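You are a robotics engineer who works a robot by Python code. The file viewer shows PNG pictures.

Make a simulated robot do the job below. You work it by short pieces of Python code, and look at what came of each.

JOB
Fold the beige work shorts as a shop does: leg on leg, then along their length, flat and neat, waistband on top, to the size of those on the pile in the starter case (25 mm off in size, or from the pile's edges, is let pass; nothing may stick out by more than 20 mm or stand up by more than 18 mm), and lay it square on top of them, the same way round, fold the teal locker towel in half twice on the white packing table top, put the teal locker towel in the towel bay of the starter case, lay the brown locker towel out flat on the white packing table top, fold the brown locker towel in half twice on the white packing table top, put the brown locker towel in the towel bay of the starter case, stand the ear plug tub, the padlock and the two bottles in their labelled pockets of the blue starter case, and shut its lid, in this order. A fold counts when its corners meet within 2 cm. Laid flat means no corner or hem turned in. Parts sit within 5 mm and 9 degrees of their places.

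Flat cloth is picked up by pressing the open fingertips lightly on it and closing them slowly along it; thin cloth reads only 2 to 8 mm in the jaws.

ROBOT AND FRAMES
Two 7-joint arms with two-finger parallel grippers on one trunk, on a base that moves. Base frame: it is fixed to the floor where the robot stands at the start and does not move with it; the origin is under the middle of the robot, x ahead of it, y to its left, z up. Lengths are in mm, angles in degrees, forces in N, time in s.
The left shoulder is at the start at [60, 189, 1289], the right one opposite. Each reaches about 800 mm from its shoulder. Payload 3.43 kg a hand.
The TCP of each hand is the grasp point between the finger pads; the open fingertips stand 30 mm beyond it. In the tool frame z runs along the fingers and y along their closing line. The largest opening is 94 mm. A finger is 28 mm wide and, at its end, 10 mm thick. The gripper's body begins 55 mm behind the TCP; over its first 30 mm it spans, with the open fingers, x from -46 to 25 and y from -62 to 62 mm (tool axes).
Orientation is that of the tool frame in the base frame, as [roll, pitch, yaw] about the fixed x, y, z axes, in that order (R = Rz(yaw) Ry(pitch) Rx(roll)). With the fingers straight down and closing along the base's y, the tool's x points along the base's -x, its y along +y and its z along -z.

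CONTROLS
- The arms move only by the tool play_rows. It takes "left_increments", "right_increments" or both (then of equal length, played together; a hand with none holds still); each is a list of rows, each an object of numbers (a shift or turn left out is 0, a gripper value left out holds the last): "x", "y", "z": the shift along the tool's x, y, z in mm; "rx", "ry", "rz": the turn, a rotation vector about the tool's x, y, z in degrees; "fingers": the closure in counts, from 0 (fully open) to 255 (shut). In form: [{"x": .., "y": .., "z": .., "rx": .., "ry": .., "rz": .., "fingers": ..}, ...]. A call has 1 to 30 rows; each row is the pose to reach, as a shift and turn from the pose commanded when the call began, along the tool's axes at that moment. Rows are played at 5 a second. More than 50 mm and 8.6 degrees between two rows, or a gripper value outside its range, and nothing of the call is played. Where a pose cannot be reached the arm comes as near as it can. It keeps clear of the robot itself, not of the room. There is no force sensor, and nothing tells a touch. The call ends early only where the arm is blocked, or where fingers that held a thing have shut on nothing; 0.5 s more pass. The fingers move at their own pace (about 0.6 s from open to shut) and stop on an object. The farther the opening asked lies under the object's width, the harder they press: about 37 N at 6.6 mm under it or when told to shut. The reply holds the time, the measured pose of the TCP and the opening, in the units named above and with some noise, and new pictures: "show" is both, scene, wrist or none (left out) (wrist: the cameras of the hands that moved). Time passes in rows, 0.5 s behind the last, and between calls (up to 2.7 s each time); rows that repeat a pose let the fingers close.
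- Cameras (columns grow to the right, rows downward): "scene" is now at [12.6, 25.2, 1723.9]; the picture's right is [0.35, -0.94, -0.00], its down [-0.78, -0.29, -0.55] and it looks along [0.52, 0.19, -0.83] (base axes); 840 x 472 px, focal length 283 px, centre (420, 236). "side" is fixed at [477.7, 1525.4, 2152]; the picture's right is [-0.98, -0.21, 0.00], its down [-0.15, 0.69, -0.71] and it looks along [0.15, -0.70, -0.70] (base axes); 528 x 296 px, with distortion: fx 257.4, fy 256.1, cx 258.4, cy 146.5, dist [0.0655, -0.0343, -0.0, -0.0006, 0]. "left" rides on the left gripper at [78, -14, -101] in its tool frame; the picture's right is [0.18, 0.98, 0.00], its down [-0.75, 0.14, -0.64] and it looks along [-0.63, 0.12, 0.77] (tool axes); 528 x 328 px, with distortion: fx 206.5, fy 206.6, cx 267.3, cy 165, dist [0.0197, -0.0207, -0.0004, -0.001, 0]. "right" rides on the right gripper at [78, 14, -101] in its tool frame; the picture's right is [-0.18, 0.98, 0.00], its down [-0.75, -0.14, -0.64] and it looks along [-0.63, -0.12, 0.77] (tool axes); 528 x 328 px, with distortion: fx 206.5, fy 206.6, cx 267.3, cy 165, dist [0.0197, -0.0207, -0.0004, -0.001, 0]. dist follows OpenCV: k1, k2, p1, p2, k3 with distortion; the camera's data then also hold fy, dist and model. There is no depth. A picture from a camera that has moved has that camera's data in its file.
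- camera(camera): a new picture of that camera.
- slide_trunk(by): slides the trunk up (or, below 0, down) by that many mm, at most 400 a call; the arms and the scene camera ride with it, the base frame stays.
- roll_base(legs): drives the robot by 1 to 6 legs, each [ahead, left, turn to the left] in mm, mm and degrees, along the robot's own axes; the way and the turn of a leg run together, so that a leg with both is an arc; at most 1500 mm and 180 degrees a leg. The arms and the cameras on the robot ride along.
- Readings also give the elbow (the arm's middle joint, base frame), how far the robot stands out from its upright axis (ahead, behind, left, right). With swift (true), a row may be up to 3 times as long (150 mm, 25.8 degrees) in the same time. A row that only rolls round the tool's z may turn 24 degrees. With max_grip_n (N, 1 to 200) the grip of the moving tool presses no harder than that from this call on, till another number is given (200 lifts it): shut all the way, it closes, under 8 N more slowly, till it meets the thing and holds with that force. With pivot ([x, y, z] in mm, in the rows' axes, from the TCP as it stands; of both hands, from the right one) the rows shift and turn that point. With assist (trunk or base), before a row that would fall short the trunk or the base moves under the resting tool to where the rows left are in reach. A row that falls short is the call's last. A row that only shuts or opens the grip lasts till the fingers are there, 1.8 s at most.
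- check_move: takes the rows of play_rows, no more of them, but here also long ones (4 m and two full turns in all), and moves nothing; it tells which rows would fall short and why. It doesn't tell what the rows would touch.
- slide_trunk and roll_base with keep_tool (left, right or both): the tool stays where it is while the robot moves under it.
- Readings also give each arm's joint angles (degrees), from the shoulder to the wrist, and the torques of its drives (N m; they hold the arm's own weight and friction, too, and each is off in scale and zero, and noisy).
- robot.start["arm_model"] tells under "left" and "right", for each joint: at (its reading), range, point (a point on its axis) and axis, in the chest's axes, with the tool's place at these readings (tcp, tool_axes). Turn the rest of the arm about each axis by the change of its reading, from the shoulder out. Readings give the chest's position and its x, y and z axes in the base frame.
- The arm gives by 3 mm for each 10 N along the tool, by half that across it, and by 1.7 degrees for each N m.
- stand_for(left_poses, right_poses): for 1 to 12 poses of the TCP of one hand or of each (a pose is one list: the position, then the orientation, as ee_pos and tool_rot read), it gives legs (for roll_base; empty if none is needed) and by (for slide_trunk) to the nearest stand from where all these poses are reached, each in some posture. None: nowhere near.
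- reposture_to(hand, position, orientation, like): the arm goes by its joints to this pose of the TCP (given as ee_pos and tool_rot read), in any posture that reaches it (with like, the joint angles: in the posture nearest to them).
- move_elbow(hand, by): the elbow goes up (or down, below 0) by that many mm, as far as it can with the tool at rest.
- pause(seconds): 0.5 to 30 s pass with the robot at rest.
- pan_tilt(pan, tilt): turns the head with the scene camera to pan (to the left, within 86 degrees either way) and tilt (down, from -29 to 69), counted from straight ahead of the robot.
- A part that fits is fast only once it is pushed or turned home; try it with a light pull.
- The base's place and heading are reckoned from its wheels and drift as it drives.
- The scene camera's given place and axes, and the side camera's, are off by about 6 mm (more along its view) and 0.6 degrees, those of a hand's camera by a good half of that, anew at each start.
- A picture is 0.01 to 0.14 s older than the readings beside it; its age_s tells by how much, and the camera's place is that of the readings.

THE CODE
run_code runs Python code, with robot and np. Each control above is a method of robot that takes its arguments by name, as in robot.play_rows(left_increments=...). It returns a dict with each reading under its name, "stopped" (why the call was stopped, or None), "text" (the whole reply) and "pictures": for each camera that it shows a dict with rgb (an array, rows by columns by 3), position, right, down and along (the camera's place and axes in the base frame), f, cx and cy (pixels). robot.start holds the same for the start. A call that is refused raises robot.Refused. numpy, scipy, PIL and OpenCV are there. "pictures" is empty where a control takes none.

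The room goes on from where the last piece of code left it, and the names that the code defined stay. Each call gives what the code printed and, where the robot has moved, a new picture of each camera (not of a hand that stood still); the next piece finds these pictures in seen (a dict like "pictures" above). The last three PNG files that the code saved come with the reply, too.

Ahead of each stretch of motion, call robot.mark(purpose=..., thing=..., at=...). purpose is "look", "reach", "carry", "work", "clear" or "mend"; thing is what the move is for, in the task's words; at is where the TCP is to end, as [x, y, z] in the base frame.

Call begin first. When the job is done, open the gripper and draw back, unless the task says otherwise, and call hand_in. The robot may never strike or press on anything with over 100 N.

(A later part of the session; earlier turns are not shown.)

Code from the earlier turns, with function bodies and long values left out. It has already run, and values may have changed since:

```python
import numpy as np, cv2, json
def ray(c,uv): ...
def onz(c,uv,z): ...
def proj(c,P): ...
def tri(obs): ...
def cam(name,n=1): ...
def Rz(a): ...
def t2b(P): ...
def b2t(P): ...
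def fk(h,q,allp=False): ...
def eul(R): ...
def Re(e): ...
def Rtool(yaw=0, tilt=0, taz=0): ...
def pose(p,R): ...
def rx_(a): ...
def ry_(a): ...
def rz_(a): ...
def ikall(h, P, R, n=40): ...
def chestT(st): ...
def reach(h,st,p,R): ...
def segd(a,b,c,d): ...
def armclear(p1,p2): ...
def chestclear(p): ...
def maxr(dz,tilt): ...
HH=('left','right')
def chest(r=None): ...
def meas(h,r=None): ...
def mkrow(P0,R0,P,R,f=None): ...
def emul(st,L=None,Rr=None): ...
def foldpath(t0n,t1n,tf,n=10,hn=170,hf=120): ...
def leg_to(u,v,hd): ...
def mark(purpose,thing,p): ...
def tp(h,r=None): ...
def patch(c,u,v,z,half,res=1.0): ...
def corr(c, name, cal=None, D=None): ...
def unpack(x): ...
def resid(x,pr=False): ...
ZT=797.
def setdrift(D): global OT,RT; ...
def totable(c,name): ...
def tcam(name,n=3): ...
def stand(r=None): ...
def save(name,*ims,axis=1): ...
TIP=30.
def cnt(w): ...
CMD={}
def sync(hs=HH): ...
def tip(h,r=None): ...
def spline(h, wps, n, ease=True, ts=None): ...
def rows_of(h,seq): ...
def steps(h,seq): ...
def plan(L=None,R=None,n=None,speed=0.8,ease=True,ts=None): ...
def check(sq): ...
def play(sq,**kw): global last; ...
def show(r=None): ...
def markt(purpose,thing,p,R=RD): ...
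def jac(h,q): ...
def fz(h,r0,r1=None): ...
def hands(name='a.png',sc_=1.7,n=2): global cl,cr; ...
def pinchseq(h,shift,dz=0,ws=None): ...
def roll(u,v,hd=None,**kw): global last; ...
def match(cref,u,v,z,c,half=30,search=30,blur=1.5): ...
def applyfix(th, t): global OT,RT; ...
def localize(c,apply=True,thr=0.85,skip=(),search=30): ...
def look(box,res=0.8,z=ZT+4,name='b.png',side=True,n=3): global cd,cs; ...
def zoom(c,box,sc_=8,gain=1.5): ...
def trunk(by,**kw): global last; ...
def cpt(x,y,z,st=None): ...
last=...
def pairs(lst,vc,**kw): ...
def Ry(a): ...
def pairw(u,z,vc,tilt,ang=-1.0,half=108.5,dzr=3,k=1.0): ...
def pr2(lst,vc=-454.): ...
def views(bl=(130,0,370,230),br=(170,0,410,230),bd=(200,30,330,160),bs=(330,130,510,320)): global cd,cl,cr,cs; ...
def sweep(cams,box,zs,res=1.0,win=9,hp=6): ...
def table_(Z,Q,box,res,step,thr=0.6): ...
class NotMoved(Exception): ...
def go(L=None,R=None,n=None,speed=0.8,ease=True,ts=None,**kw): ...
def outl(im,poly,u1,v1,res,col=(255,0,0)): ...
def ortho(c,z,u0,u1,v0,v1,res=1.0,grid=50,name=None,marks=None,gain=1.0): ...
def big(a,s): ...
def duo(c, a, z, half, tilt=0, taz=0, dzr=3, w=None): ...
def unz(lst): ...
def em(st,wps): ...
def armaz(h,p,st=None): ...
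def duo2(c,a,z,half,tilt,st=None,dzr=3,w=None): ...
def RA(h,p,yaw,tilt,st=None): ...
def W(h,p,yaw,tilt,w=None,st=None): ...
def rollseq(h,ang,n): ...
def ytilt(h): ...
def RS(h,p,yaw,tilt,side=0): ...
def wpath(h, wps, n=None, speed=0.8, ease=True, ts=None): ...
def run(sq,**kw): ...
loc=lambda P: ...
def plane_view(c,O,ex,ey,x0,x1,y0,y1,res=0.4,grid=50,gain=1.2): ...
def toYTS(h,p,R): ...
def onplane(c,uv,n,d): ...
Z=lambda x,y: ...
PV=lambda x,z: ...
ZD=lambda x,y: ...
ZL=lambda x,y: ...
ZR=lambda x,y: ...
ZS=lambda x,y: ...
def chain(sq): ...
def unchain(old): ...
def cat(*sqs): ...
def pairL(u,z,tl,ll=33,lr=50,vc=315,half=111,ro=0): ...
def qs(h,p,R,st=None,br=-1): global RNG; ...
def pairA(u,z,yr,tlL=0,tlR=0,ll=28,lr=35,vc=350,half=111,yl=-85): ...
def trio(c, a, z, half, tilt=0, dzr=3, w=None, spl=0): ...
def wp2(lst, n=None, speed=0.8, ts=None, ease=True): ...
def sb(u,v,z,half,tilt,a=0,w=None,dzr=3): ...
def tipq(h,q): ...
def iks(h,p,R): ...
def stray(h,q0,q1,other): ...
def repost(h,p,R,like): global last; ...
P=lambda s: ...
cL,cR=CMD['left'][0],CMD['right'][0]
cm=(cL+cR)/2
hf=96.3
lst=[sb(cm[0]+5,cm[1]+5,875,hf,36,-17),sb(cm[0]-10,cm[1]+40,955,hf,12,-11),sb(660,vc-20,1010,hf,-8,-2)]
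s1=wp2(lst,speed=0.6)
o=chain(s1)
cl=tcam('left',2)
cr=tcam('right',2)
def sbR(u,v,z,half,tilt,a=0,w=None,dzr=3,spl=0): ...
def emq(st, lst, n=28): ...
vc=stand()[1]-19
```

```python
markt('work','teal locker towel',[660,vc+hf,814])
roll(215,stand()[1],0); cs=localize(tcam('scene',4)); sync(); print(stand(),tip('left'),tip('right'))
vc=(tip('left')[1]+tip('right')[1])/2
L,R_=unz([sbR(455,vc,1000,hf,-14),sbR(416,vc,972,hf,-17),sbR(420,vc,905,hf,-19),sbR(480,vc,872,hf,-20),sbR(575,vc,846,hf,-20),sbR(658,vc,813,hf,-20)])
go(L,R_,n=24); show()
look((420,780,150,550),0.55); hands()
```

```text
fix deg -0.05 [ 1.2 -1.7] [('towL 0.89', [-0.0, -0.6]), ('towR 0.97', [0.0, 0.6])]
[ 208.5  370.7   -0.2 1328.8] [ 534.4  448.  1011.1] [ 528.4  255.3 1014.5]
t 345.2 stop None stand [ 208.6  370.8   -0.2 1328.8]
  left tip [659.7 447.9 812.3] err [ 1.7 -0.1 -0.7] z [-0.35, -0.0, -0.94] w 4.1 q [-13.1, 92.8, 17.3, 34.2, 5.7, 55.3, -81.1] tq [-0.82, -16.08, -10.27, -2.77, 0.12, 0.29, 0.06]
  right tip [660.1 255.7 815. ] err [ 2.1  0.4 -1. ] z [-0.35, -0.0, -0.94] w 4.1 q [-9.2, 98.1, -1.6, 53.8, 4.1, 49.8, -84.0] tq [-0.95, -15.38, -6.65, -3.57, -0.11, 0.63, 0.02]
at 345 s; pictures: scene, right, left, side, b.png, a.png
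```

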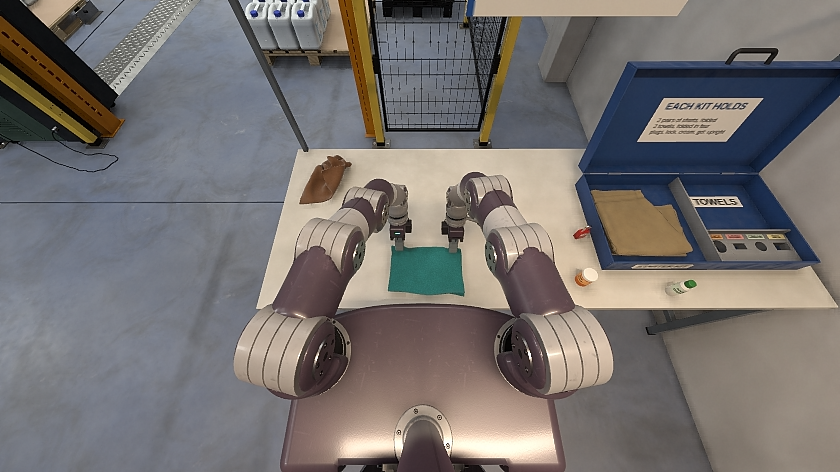

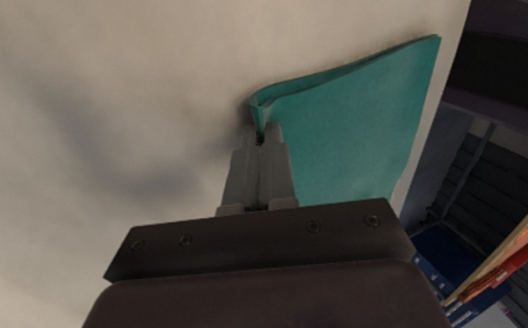

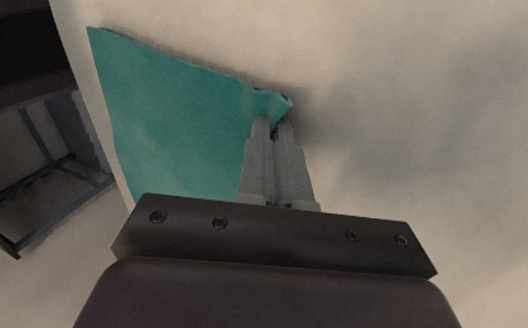

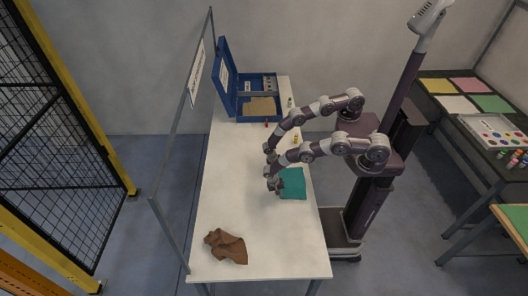

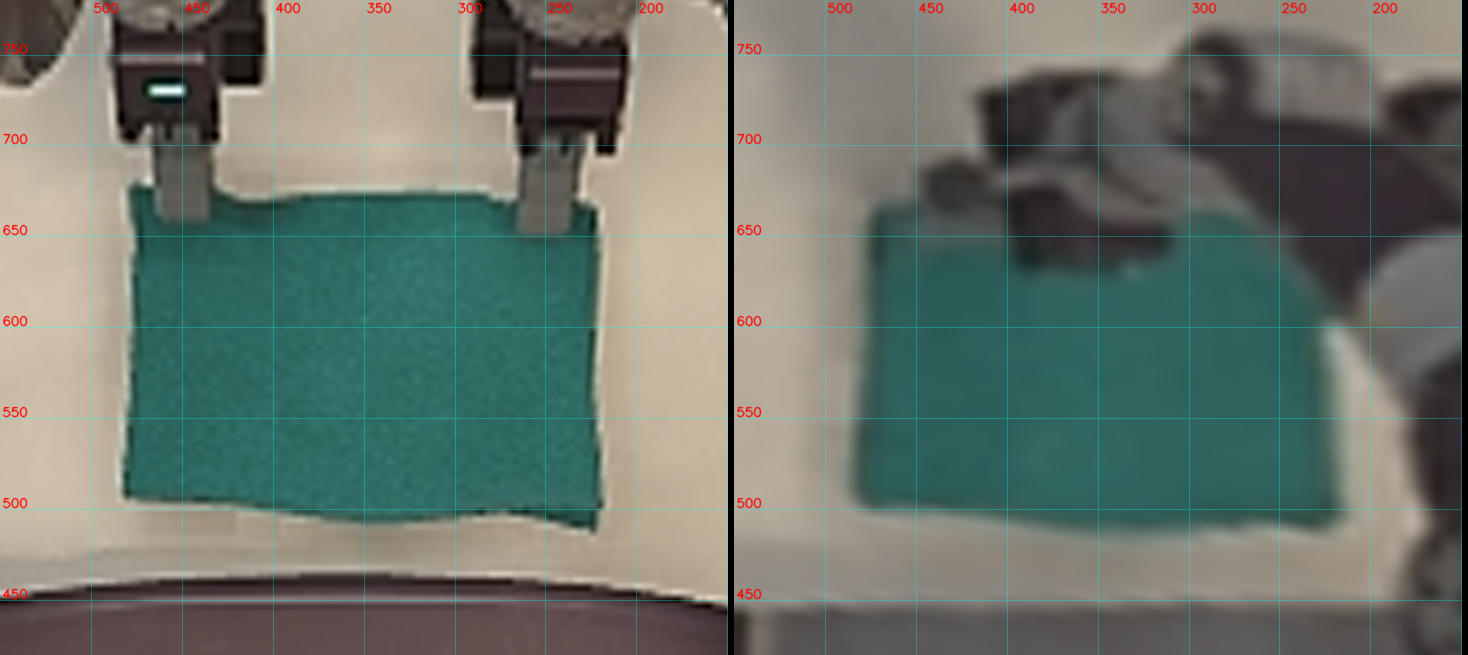

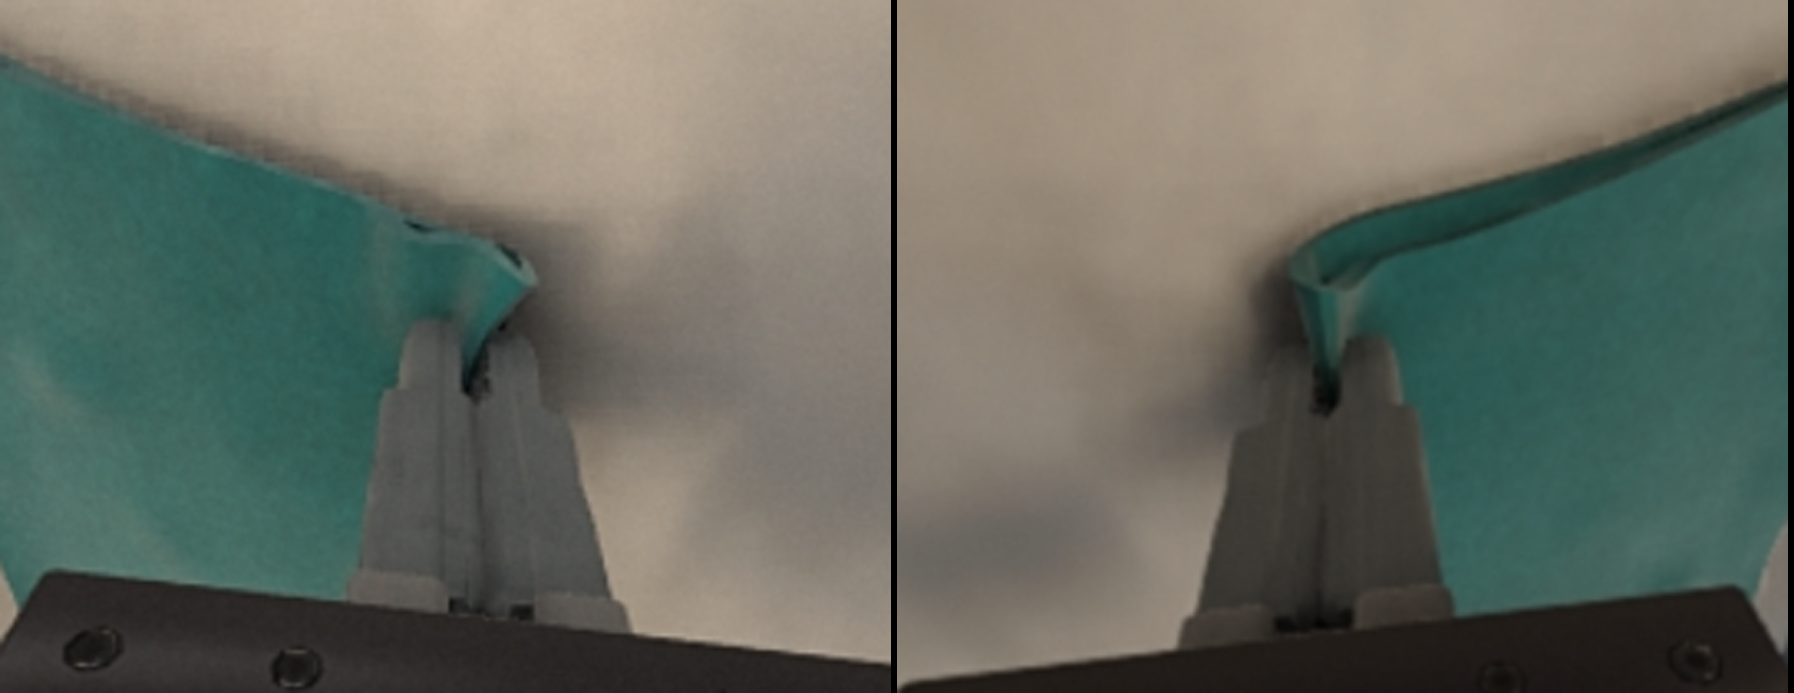

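```python
cl=tcam('left',5); cr=tcam('right',5)
save('a.png',zoom(cl,(75,12,155,67),11,1.7),zoom(cr,(380,22,460,77),11,1.7))
save('b.png',ortho(cl,ZT+5,470,580,420,520,0.2,10,gain=1.5),ortho(cr,ZT+8,470,580,190,290,0.2,10,gain=1.5))
```

```text
at 345 s; pictures: a.png, b.png
```

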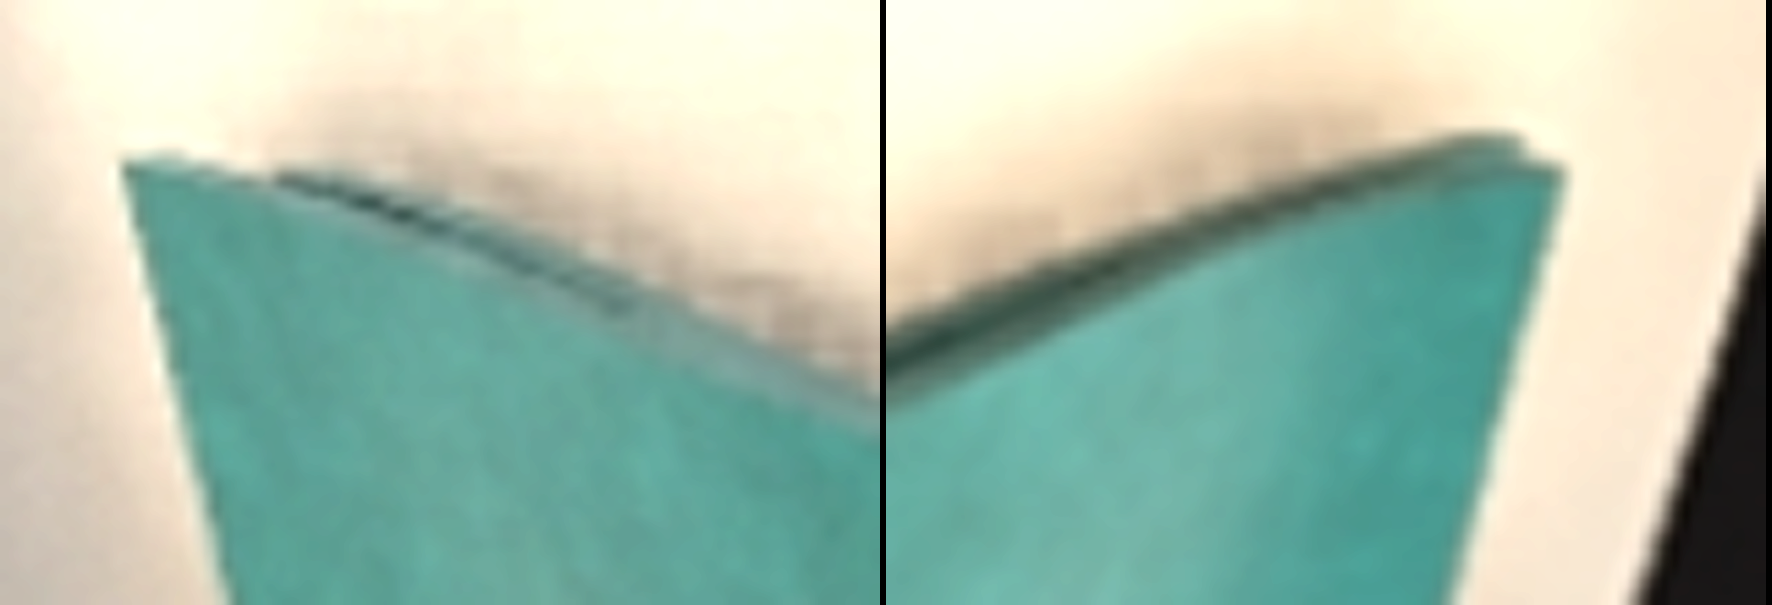

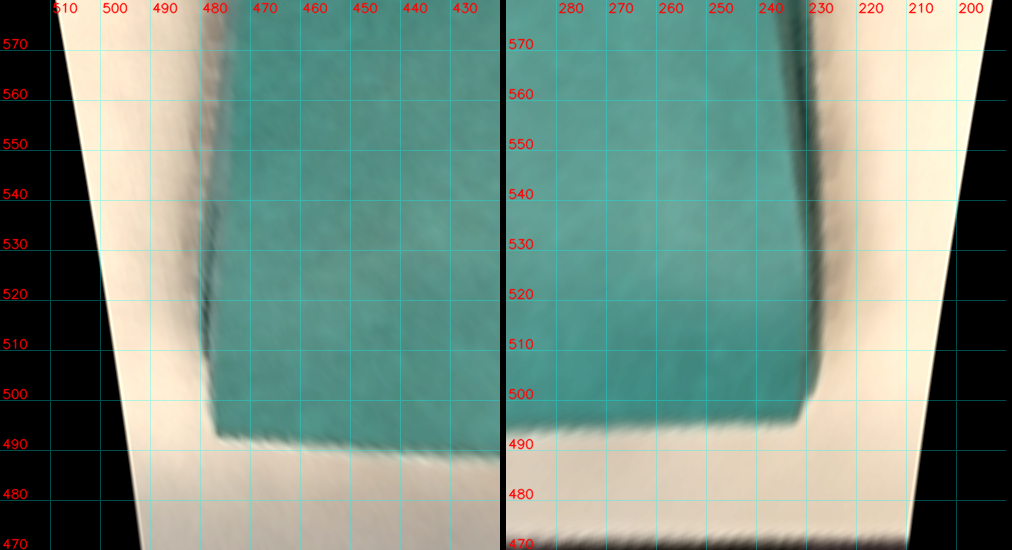

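```python
pL,RL=CMD['left']; pR,RR=CMD['right']
s0={h:[(CMD[h][0]+dd,Ry(-t)@CMD[h][1],w) for dd,t,w in (([0,0,0],0,20),([10,0,3],4,22),([22,0,10],9,24),([28,0,28],12,30))] for h in HH}
o=chain(s0)
for a,spl in ((90,0),(90,3),(-90,0),(-90,3)):
    L,R_=unz([sbR(640,351,870,90,-2,a*0.4,50),sbR(590,351,842,70,0,a,64,spl=spl),sbR(590,351,803,70,0,a,64,spl=spl)])
    s1=plan(L,R_,speed=0.9); unchain(o); print(a,spl,len(s1['left']),check(cat(s0,s1))[:400]); chain(s0)
unchain(o)
```

```text
90 0 16 every row is in reach
90 3 16 every row is in reach
-90 0 16 left hand would fall short: row 17 (row 17: the arm would meet the other arm; short by 5.0 mm and 3.0 degrees; another posture of the arm reaches the last pose; with assist the robot looks for a place from which the rows are in reach)
-90 3 16 left hand would fall short: row 18, 19, 20 (row 18: the arm would meet the other arm; short by 6.0 mm and 5.0 degrees; another posture of the arm reaches the last pose; with assist the robot looks for a place from which the rows are in reach)
at 345 s; pictures: scene, side
```

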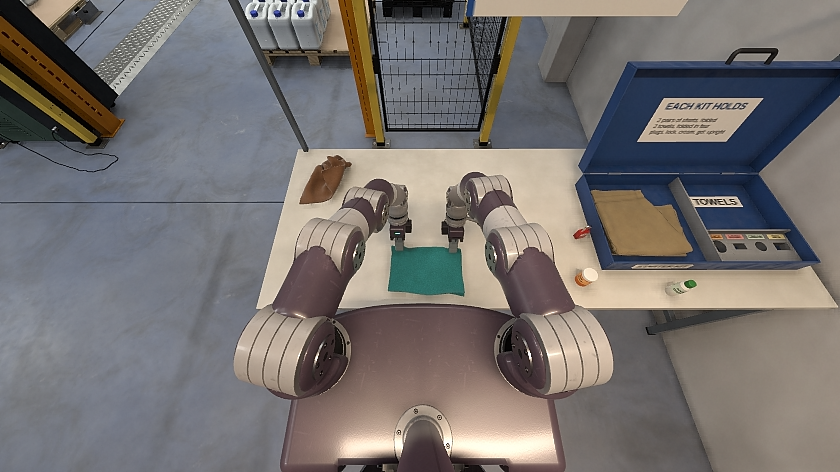

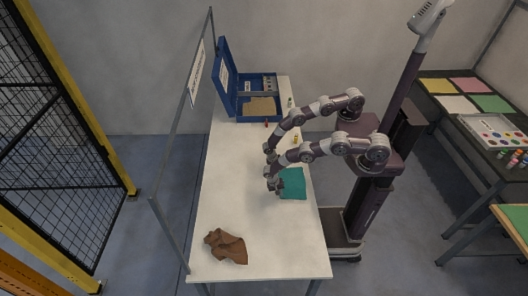

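```python
markt('clear','teal locker towel',s0['left'][-1][0],s0['left'][-1][1])
run(s0); show()
look((460,720,190,520),0.42,z=ZT+5); hands()
```

```text
t 346.7 stop None stand [ 208.6  370.8   -0.2 1328.7]
  left tip [687.7 448.  839.9] err [ 1.7  0.  -1.1] z [-0.14, -0.0, -0.99] w 30.3 q [-13.7, 76.4, 28.1, 46.2, 3.5, 37.1, -79.4] tq [-0.97, -16.1, -11.05, -2.13, 0.03, 0.23, 0.1]
  right tip [687.5 255.6 842.9] err [ 1.5  0.2 -1.1] z [-0.14, 0.0, -0.99] w 30.3 q [-9.5, 84.6, 4.1, 68.6, 2.7, 30.5, -82.9] tq [-1.11, -15.71, -7.17, -3.02, -0.08, 0.28, 0.16]
at 347 s; pictures: scene, right, left, side, b.png, a.png
```

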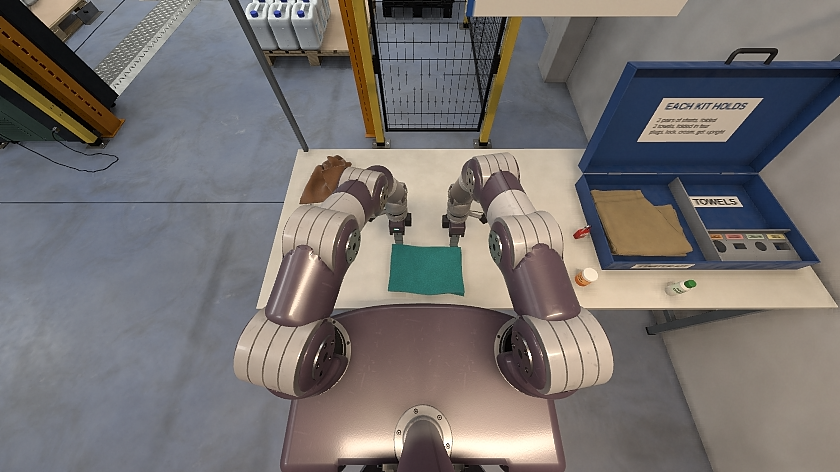

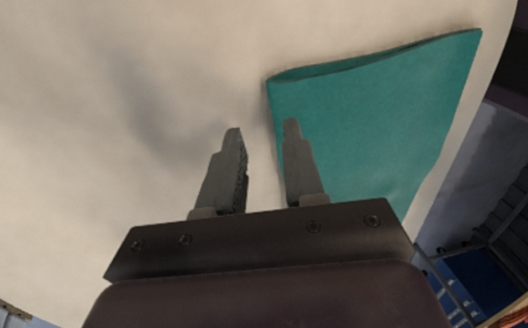

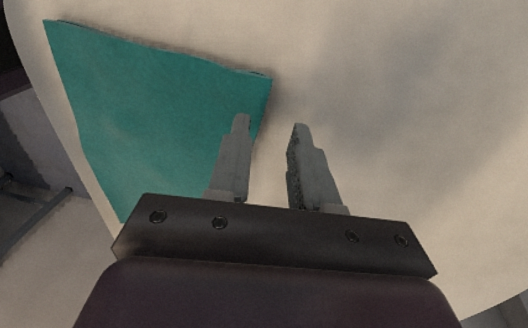

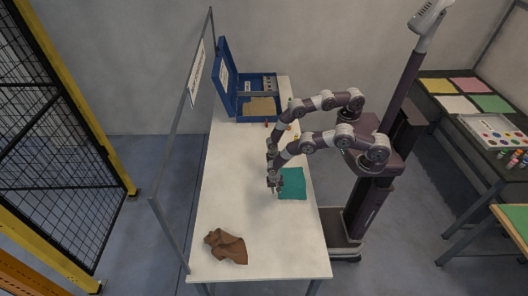

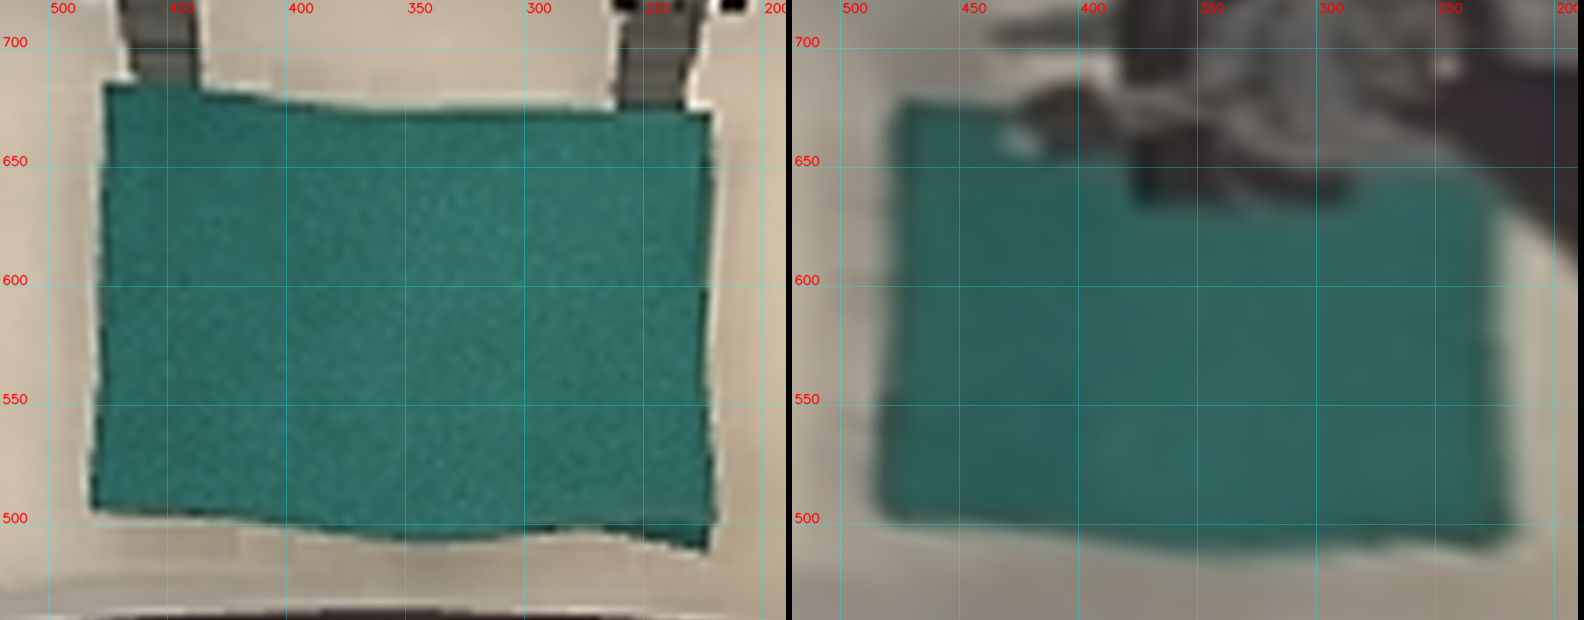

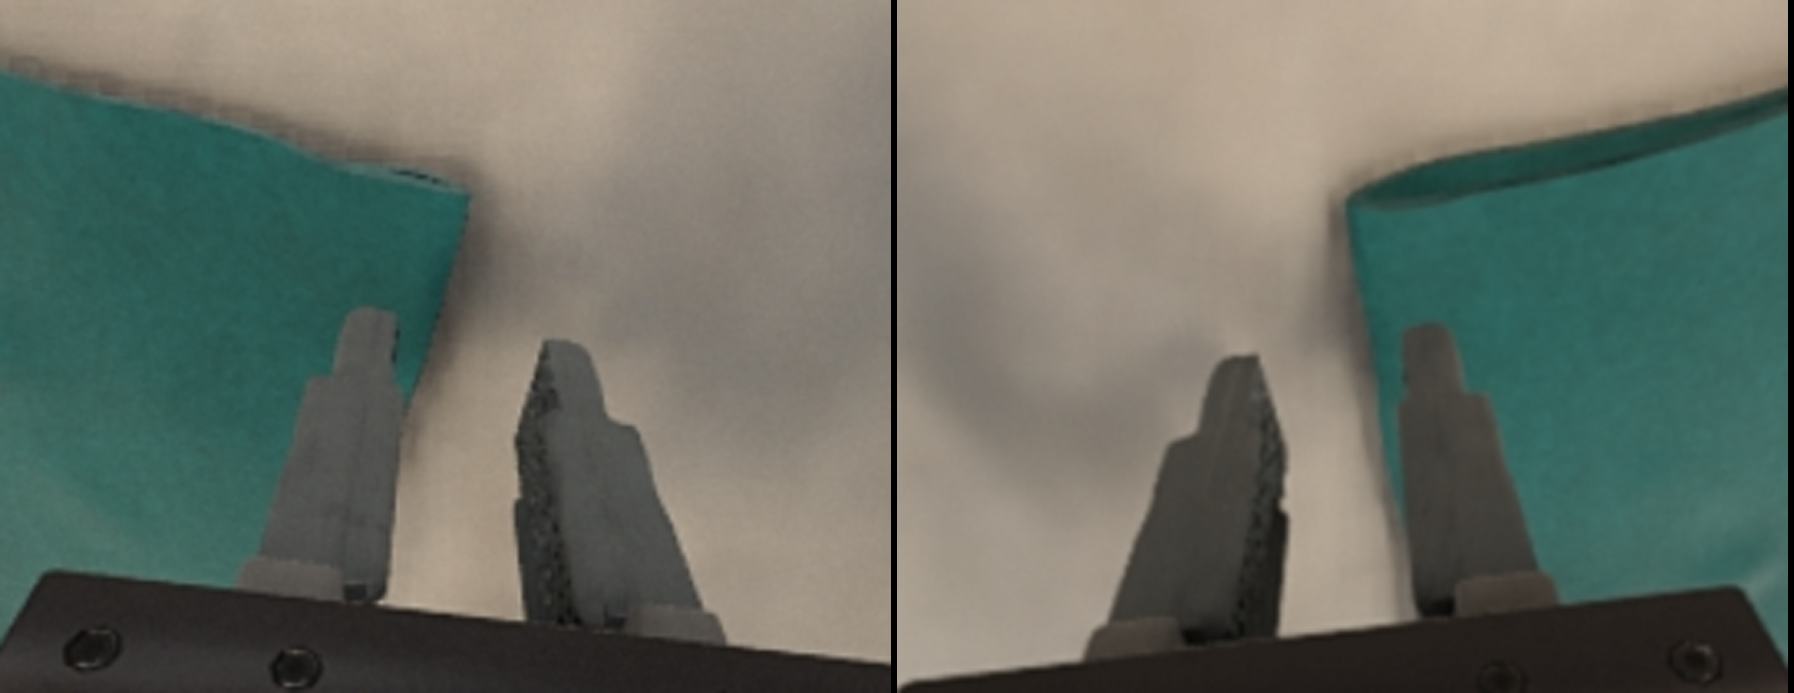

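```python
L,R_=unz([sbR(640,352,872,90,-2,36,50),sbR(588,352,836,70,0,88.5,64)])
markt('reach','teal locker towel',[518,353,803])
go(L,R_,speed=0.9); show()
cl=tcam('left',3); cr=tcam('right',3); cs=tcam('scene',3)
bx=(450,720,190,520)
save('a.png',ortho(cl,ZT+8,*bx,0.42,50,gain=1.3),ortho(cr,ZT+11,*bx,0.42,50,gain=1.3))
save('b.png',ortho(cs,ZT+5,*bx,0.42,50))
```

```text
STOPPED stopped in row 15 (left hand): the arm was blocked (arm near the other arm); the commanded pose is now the measured one
Traceback (most recent call last):
  File "code158", line 3, in <module>
    go(L,R_,speed=0.9); show()
    ~~^^^^^^^^^^^^^^^^
  File "code49", line 6, in go
    if not play(sq,**kw): raise NotMoved('stopped: '+str(last['stopped']))
                          ^^^^^^^^^^^^^^^^^^^^^^^^^^^^^^^^^^^^^^^^^^^^^^^^
NotMoved: stopped: stopped in row 15 (left hand): the arm was blocked (arm near the other arm); the commanded pose is now the measured one
at 351 s; pictures: scene, right, left, side
```

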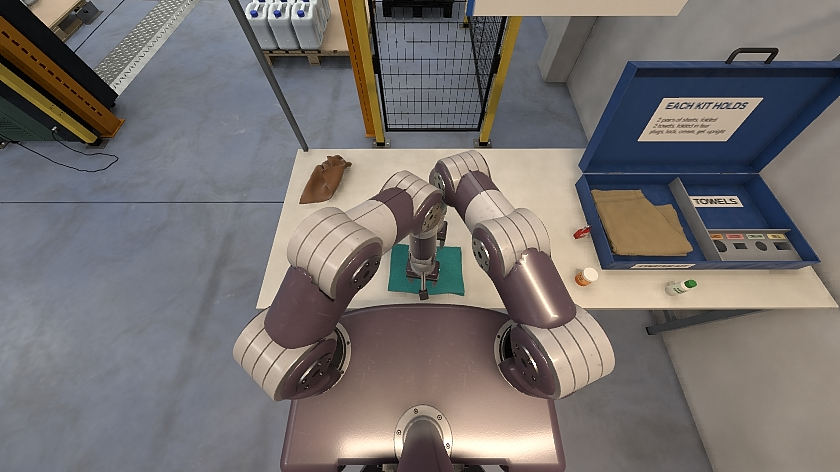

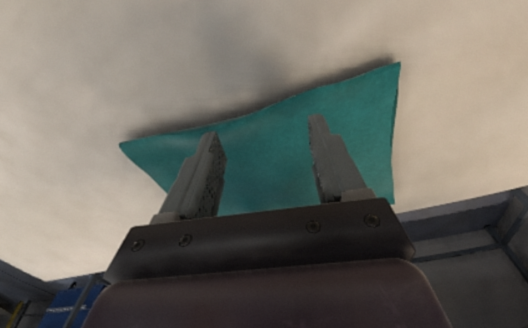

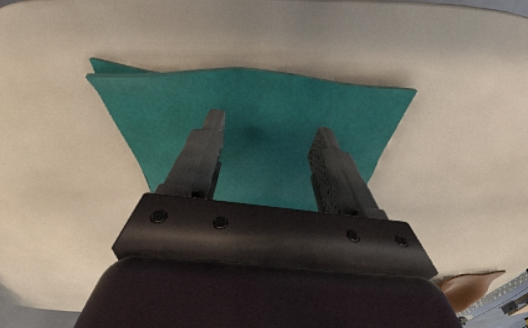

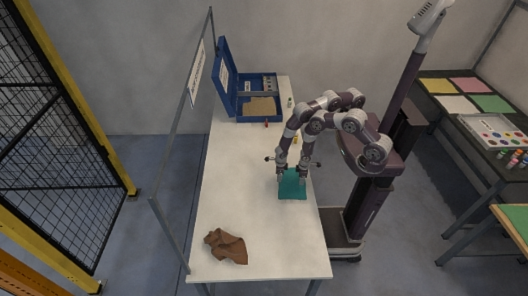

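```python
show(); print(last['left_elbow'],last['right_elbow'],ytilt('left'),ytilt('right'))
cl=tcam('left',3); cr=tcam('right',3); cs=tcam('scene',3)
bx=(450,720,190,520)
save('a.png',ortho(cl,ZT+5,*bx,0.42,50,gain=1.3),ortho(cr,ZT+9,*bx,0.42,50,gain=1.3))
save('b.png',zoom(cl,(75,45,175,105),8.5,1.6),zoom(cl,(345,60,445,120),8.5,1.6))
```

```text
t 350.8 stop stopped in row 15 (left hand): the arm was blocked (arm near the other arm); the commanded pose is now the measured one stand [ 208.6  370.8   -0.2 1327.4]
  left tip [525.4 366.4 846.5] err [0. 0. 0.] z [-0.01, -0.01, -1.0] w 65.3 q [-36.7, 55.3, 46.3, 77.6, 26.5, 1.1, 1.1] tq [-1.0, -11.57, -8.47, -0.07, 0.09, 0.01, 0.06]
  right tip [667.7 337.1 848.7] err [0. 0. 0.] z [-0.0, -0.0, -1.0] w 64.9 q [-21.7, 77.8, 9.6, 75.8, -0.5, 17.0, -149.0] tq [-0.75, -15.1, -6.84, -2.94, -0.15, 0.06, 0.09]
[385.0, 499.9, 1352.1] [473.0, 422.9, 1334.0] (np.float64(-9.116544175552514), np.float64(-0.16874120081648322), np.float64(-0.5399302275156144)) (np.float64(171.18240861626313), np.float64(-0.27313942362538285), np.float64(-0.07344885067667077))
at 351 s; pictures: a.png, b.png
```

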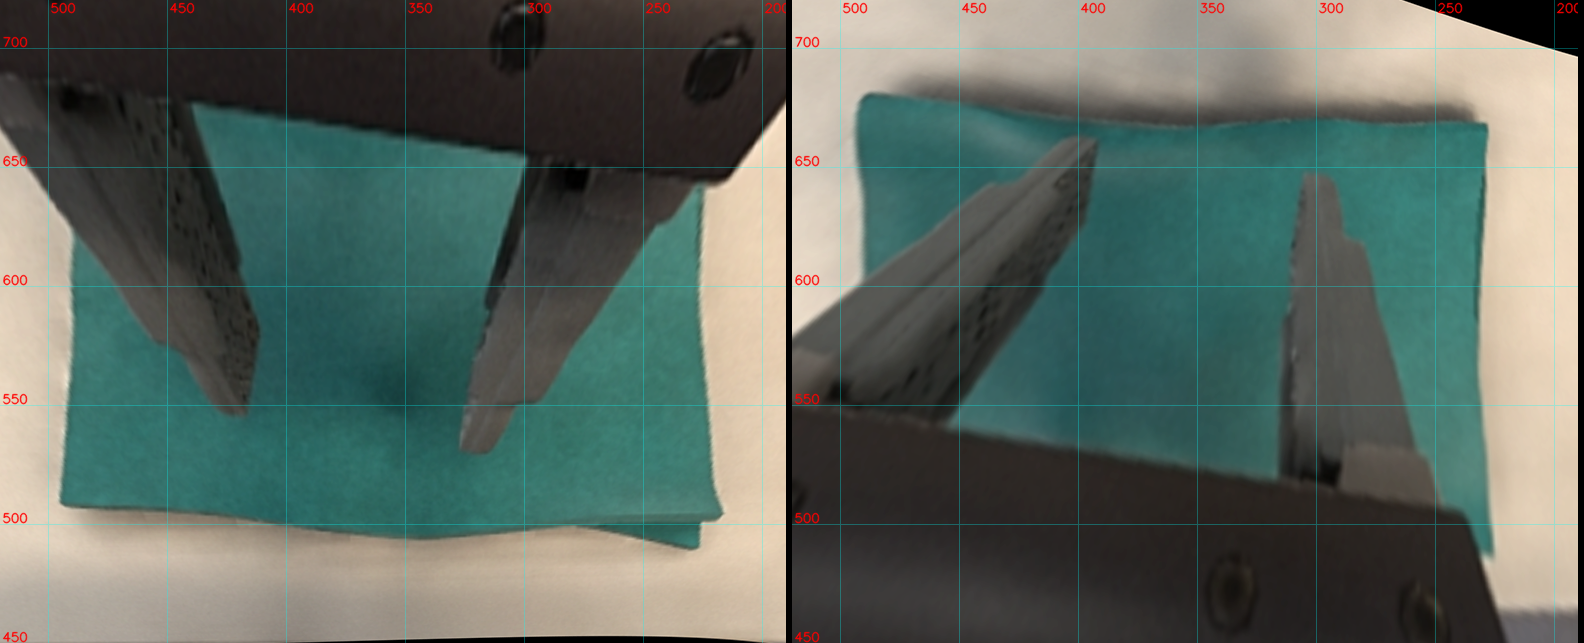

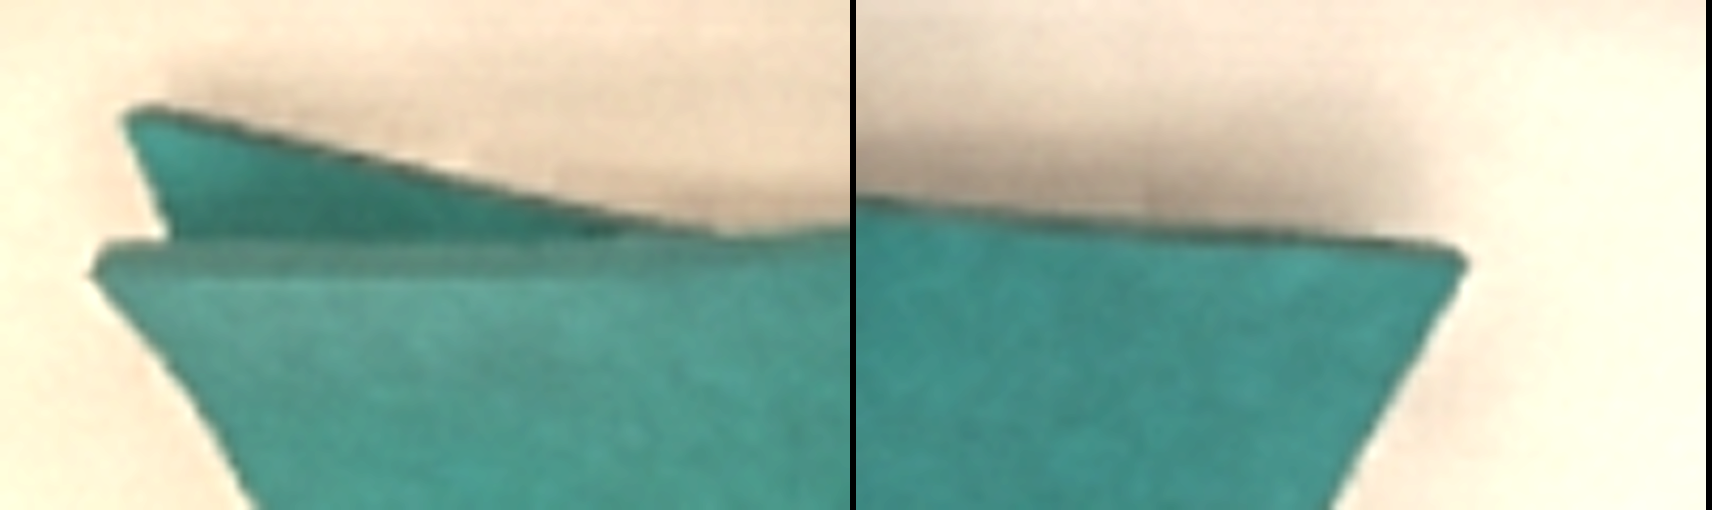

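```python
names=['Rtool','go','plan','spline','check','play','run','steps','chain','unchain','cat','unz','pinchseq','rollseq','wpath','wp2','sb','sbR','emq','emul','em','armaz','RA','W','RS','ytilt','toYTS','qs','tipq','repost','sync','show','tip','fz','roll','trunk','stand','cpt','markt','tcam','onz','onplane','proj','tri','ortho','plane_view','zoom','big','save','look','hands','views','localize','t2b','b2t']
show()
c=tcam('scene',3)
save('a.png',big(c,2) if False else c['rgb'])
```

```text
Rtool (yaw=0, tilt=0, taz=0)
plan (L=None, R=None, n=None, speed=0.8, ease=True, ts=None)
spline (h, wps, n, ease=True, ts=None)
check (sq)
play (sq, **kw)
run (sq, **kw)
steps (h, seq)
chain (sq)
unchain (old)
cat (*sqs)
unz (lst)
pinchseq (h, shift, dz=0, ws=None)
rollseq (h, ang, n)
wpath (h, wps, n=None, speed=0.8, ease=True, ts=None)
wp2 (lst, n=None, speed=0.8, ts=None, ease=True)
sb (u, v, z, half, tilt, a=0, w=None, dzr=3)
sbR (u, v, z, half, tilt, a=0, w=None, dzr=3, spl=0)
emq (st, lst, n=28)
emul (st, L=None, Rr=None)
em (st, wps)
armaz (h, p, st=None)
RA (h, p, yaw, tilt, st=None)
W (h, p, yaw, tilt, w=None, st=None)
RS (h, p, yaw, tilt, side=0)
ytilt (h)
toYTS (h, p, R)
qs (h, p, R, st=None, br=-1)
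tipq (h, q)
repost (h, p, R, like)
sync (hs=('left', 'right'))
show (r=None)
tip (h, r=None)
fz (h, r0, r1=None)
roll (u, v, hd=None, **kw)
trunk (by, **kw)
stand (r=None)
cpt (x, y, z, st=None)
markt (purpose, thing, p, R=array([[-1.,  0.,  0.],
       [ 0.,  1.,  0.],
       [ 0.,  0., -1.]]))
tcam (name, n=3)
onz (c, uv, z)
onplane (c, uv, n, d)
proj (c, P)
tri (obs)
ortho (c, z, u0, u1, v0, v1, res=1.0, grid=50, name=None, marks=None, gain=1.0)
plane_view (c, O, ex, ey, x0, x1, y0, y1, res=0.4, grid=50, gain=1.2)
zoom (c, box, sc_=8, gain=1.5)
big (a, s)
save (name, *ims, axis=1)
look (box, res=0.8, z=801.0, name='b.png', side=True, n=3)
hands (name='a.png', sc_=1.7, n=2)
views (bl=(130, 0, 370, 230), br=(170, 0, 410, 230), bd=(200, 30, 330, 160), bs=(330, 130, 510, 320))
localize (c, apply=True, thr=0.85, skip=(), search=30)
t2b (P)
b2t (P)
t 350.8 stop stopped in row 15 (left hand): the arm was blocked (arm near the other arm); the commanded pose is now the measured one stand [ 208.6  370.8   -0.2 1327.4]
  left tip [525.4 366.4 846.5] err [0. 0. 0.] z [-0.01, -0.01, -1.0] w 65.3 q [-36.7, 55.3, 46.3, 77.6, 26.5, 1.1, 1.1] tq [-1.0, -11.57, -8.47, -0.07, 0.09, 0.01, 0.06]
  right tip [667.7 337.1 848.7] err [0. 0. 0.] z [-0.0, -0.0, -1.0] w 64.9 q [-21.7, 77.8, 9.6, 75.8, -0.5, 17.0, -149.0] tq [-0.75, -15.1, -6.84, -2.94, -0.15, 0.06, 0.09]
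at 351 s; pictures: a.png
```

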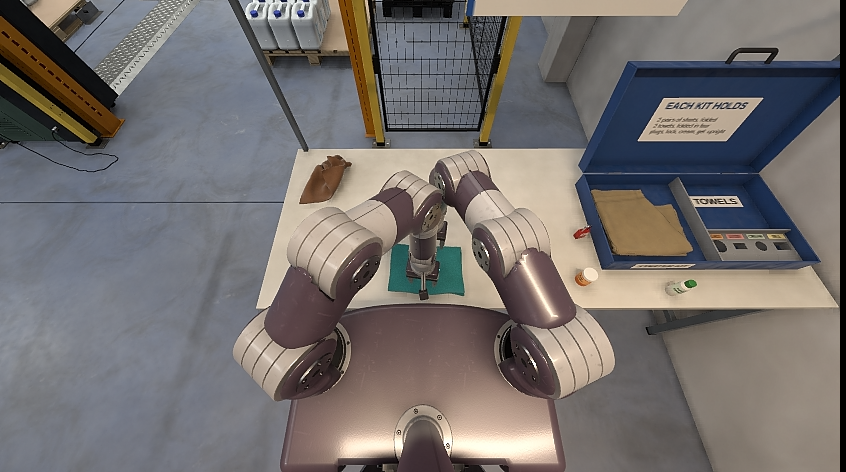

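```python
def segd(a,b,c,d):
    t=np.linspace(0,1,30)[:,None]; A=a+(b-a)*t; B=c+(d-c)*t
    return np.linalg.norm(A[:,None]-B[None],axis=2).min()
def armpts(h,q):
    P,R,pts=fk(h,np.array(q,float),True); W_=P-R[:,2]*205
    return np.array([pts[2],pts[3],W_,P-R[:,2]*100])
def clear2(A,B): return [[round(segd(A[i],A[i+1],B[j],B[j+1])) for j in range(3)] for i in range(3)]
A=armpts('left',last['left_joint angles']);B=armpts('right',last['right_joint angles'])
print(A.round(),B.round(),clear2(A,B))
def cand(st,pl,Rl,pr,Rr):
    Rs,o=chestT(st); out=[]
    S={}
    for h,p,R in(('left',pl,Rl),('right',pr,Rr)):
        S[h]=ikall(h,Rs.T@(np.array(p,float)-R[:,2]*TIP-o),Rs.T@R,60)
        if not S[h]: return 'no ik '+h
    res=[]
    for h in HH:
        q0=np.array(last[h+'_joint angles']); s=min(S[h],key=lambda s:np.abs(s[0][1:4]-q0[1:4]).sum()+0.05*abs(s[0][4]-q0[4])); res.append(s[0])
    return np.round(res[0]).tolist(),np.round(res[1]).tolist(),np.min(clear2(armpts('left',res[0]),armpts('right',res[1])))
for st in [(208.6,370.8,0,1327),(208.6,300,0,1327),(208.6,230,0,1327),(230,230,0,1327),(230,200,10,1327),(208.6,370.8,0,1400),(240,230,0,1360),(240,230,0,1400)]:
    for lean in (0,5):
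        print(st,lean,cand(st,(521,355,803),Rtool(-2),(658,352,803),Rtool(178,lean,178)))
```

```text
[[ 162.  111.   91.]
 [ 281.   22.   25.]
 [ 313.   -1. -244.]
 [ 312.   -1. -349.]] [[ 202. -131.   34.]
 [ 351.  -72.    7.]
 [ 454.  -31. -242.]
 [ 454.  -31. -347.]] [[114, 118, 323], [111, 113, 145], [264, 137, 145]]
(208.6, 370.8, 0, 1327) 0 ([-39.0, 64.0, 48.0, 65.0, -0.0, 3.0, 37.0], [-23.0, 88.0, 8.0, 68.0, 0.0, 17.0, -155.0], np.int64(98))
(208.6, 370.8, 0, 1327) 5 ([-39.0, 64.0, 48.0, 65.0, -0.0, 3.0, 37.0], [-22.0, 90.0, 6.0, 62.0, 5.0, 26.0, -160.0], np.int64(102))
(208.6, 300, 0, 1327) 0 ([-28.0, 64.0, 46.0, 76.0, 0.0, -6.0, 26.0], [-32.0, 90.0, 9.0, 54.0, 0.0, 26.0, -146.0], np.int64(78))
(208.6, 300, 0, 1327) 5 ([-28.0, 64.0, 46.0, 76.0, 0.0, -6.0, 26.0], [-30.0, 93.0, 10.0, 45.0, 5.0, 36.0, -152.0], np.int64(86))
(208.6, 230, 0, 1327) 0 ([-14.0, 61.0, 52.0, 76.0, 0.0, -9.0, 12.0], [-38.0, 99.0, 9.0, 31.0, 0.0, 41.0, -140.0], np.int64(85))
(208.6, 230, 0, 1327) 5 ([-14.0, 61.0, 52.0, 76.0, 0.0, -9.0, 12.0], [-37.0, 114.0, -9.0, 27.0, 4.0, 53.0, -144.0], np.int64(96))
(230, 230, 0, 1327) 0 ([-15.0, 61.0, 52.0, 80.0, 0.0, -13.0, 13.0], [-40.0, 96.0, 5.0, 46.0, 0.0, 33.0, -138.0], np.int64(80))
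(230, 230, 0, 1327) 5 ([-15.0, 61.0, 52.0, 80.0, 0.0, -13.0, 13.0], [-38.0, 99.0, 9.0, 32.0, 5.0, 44.0, -143.0], np.int64(92))
(230, 200, 10, 1327) 0 ([-19.0, 64.0, 46.0, 80.0, 0.0, -10.0, 7.0], [-34.0, 93.0, 6.0, 51.0, 0.0, 29.0, -134.0], np.int64(94))
(230, 200, 10, 1327) 5 ([-19.0, 64.0, 46.0, 80.0, 0.0, -10.0, 7.0], [-32.0, 96.0, 7.0, 43.0, 6.0, 38.0, -140.0], np.int64(105))
(208.6, 370.8, 0, 1400) 0 ([-39.0, 82.0, 43.0, 50.0, -0.0, 5.0, 37.0], [-23.0, 102.0, 11.0, 43.0, 0.0, 24.0, -155.0], np.int64(97))
(208.6, 370.8, 0, 1400) 5 ([-39.0, 82.0, 43.0, 50.0, -0.0, 5.0, 37.0], [-22.0, 108.0, 6.0, 36.0, 4.0, 34.0, -159.0], np.int64(100))
(240, 230, 0, 1360) 0 ([-16.0, 70.0, 49.0, 77.0, 0.0, -16.0, 14.0], [-41.0, 102.0, 8.0, 34.0, 0.0, 35.0, -137.0], np.int64(79))
(240, 230, 0, 1360) 5 ([-16.0, 70.0, 49.0, 77.0, 0.0, -16.0, 14.0], [-39.0, 111.0, 1.0, 26.0, 5.0, 46.0, -142.0], np.int64(90))
(240, 230, 0, 1400) 0 no ik right
(240, 230, 0, 1400) 5 no ik right
at 351 s; pictures: none, as the robot has not moved
```

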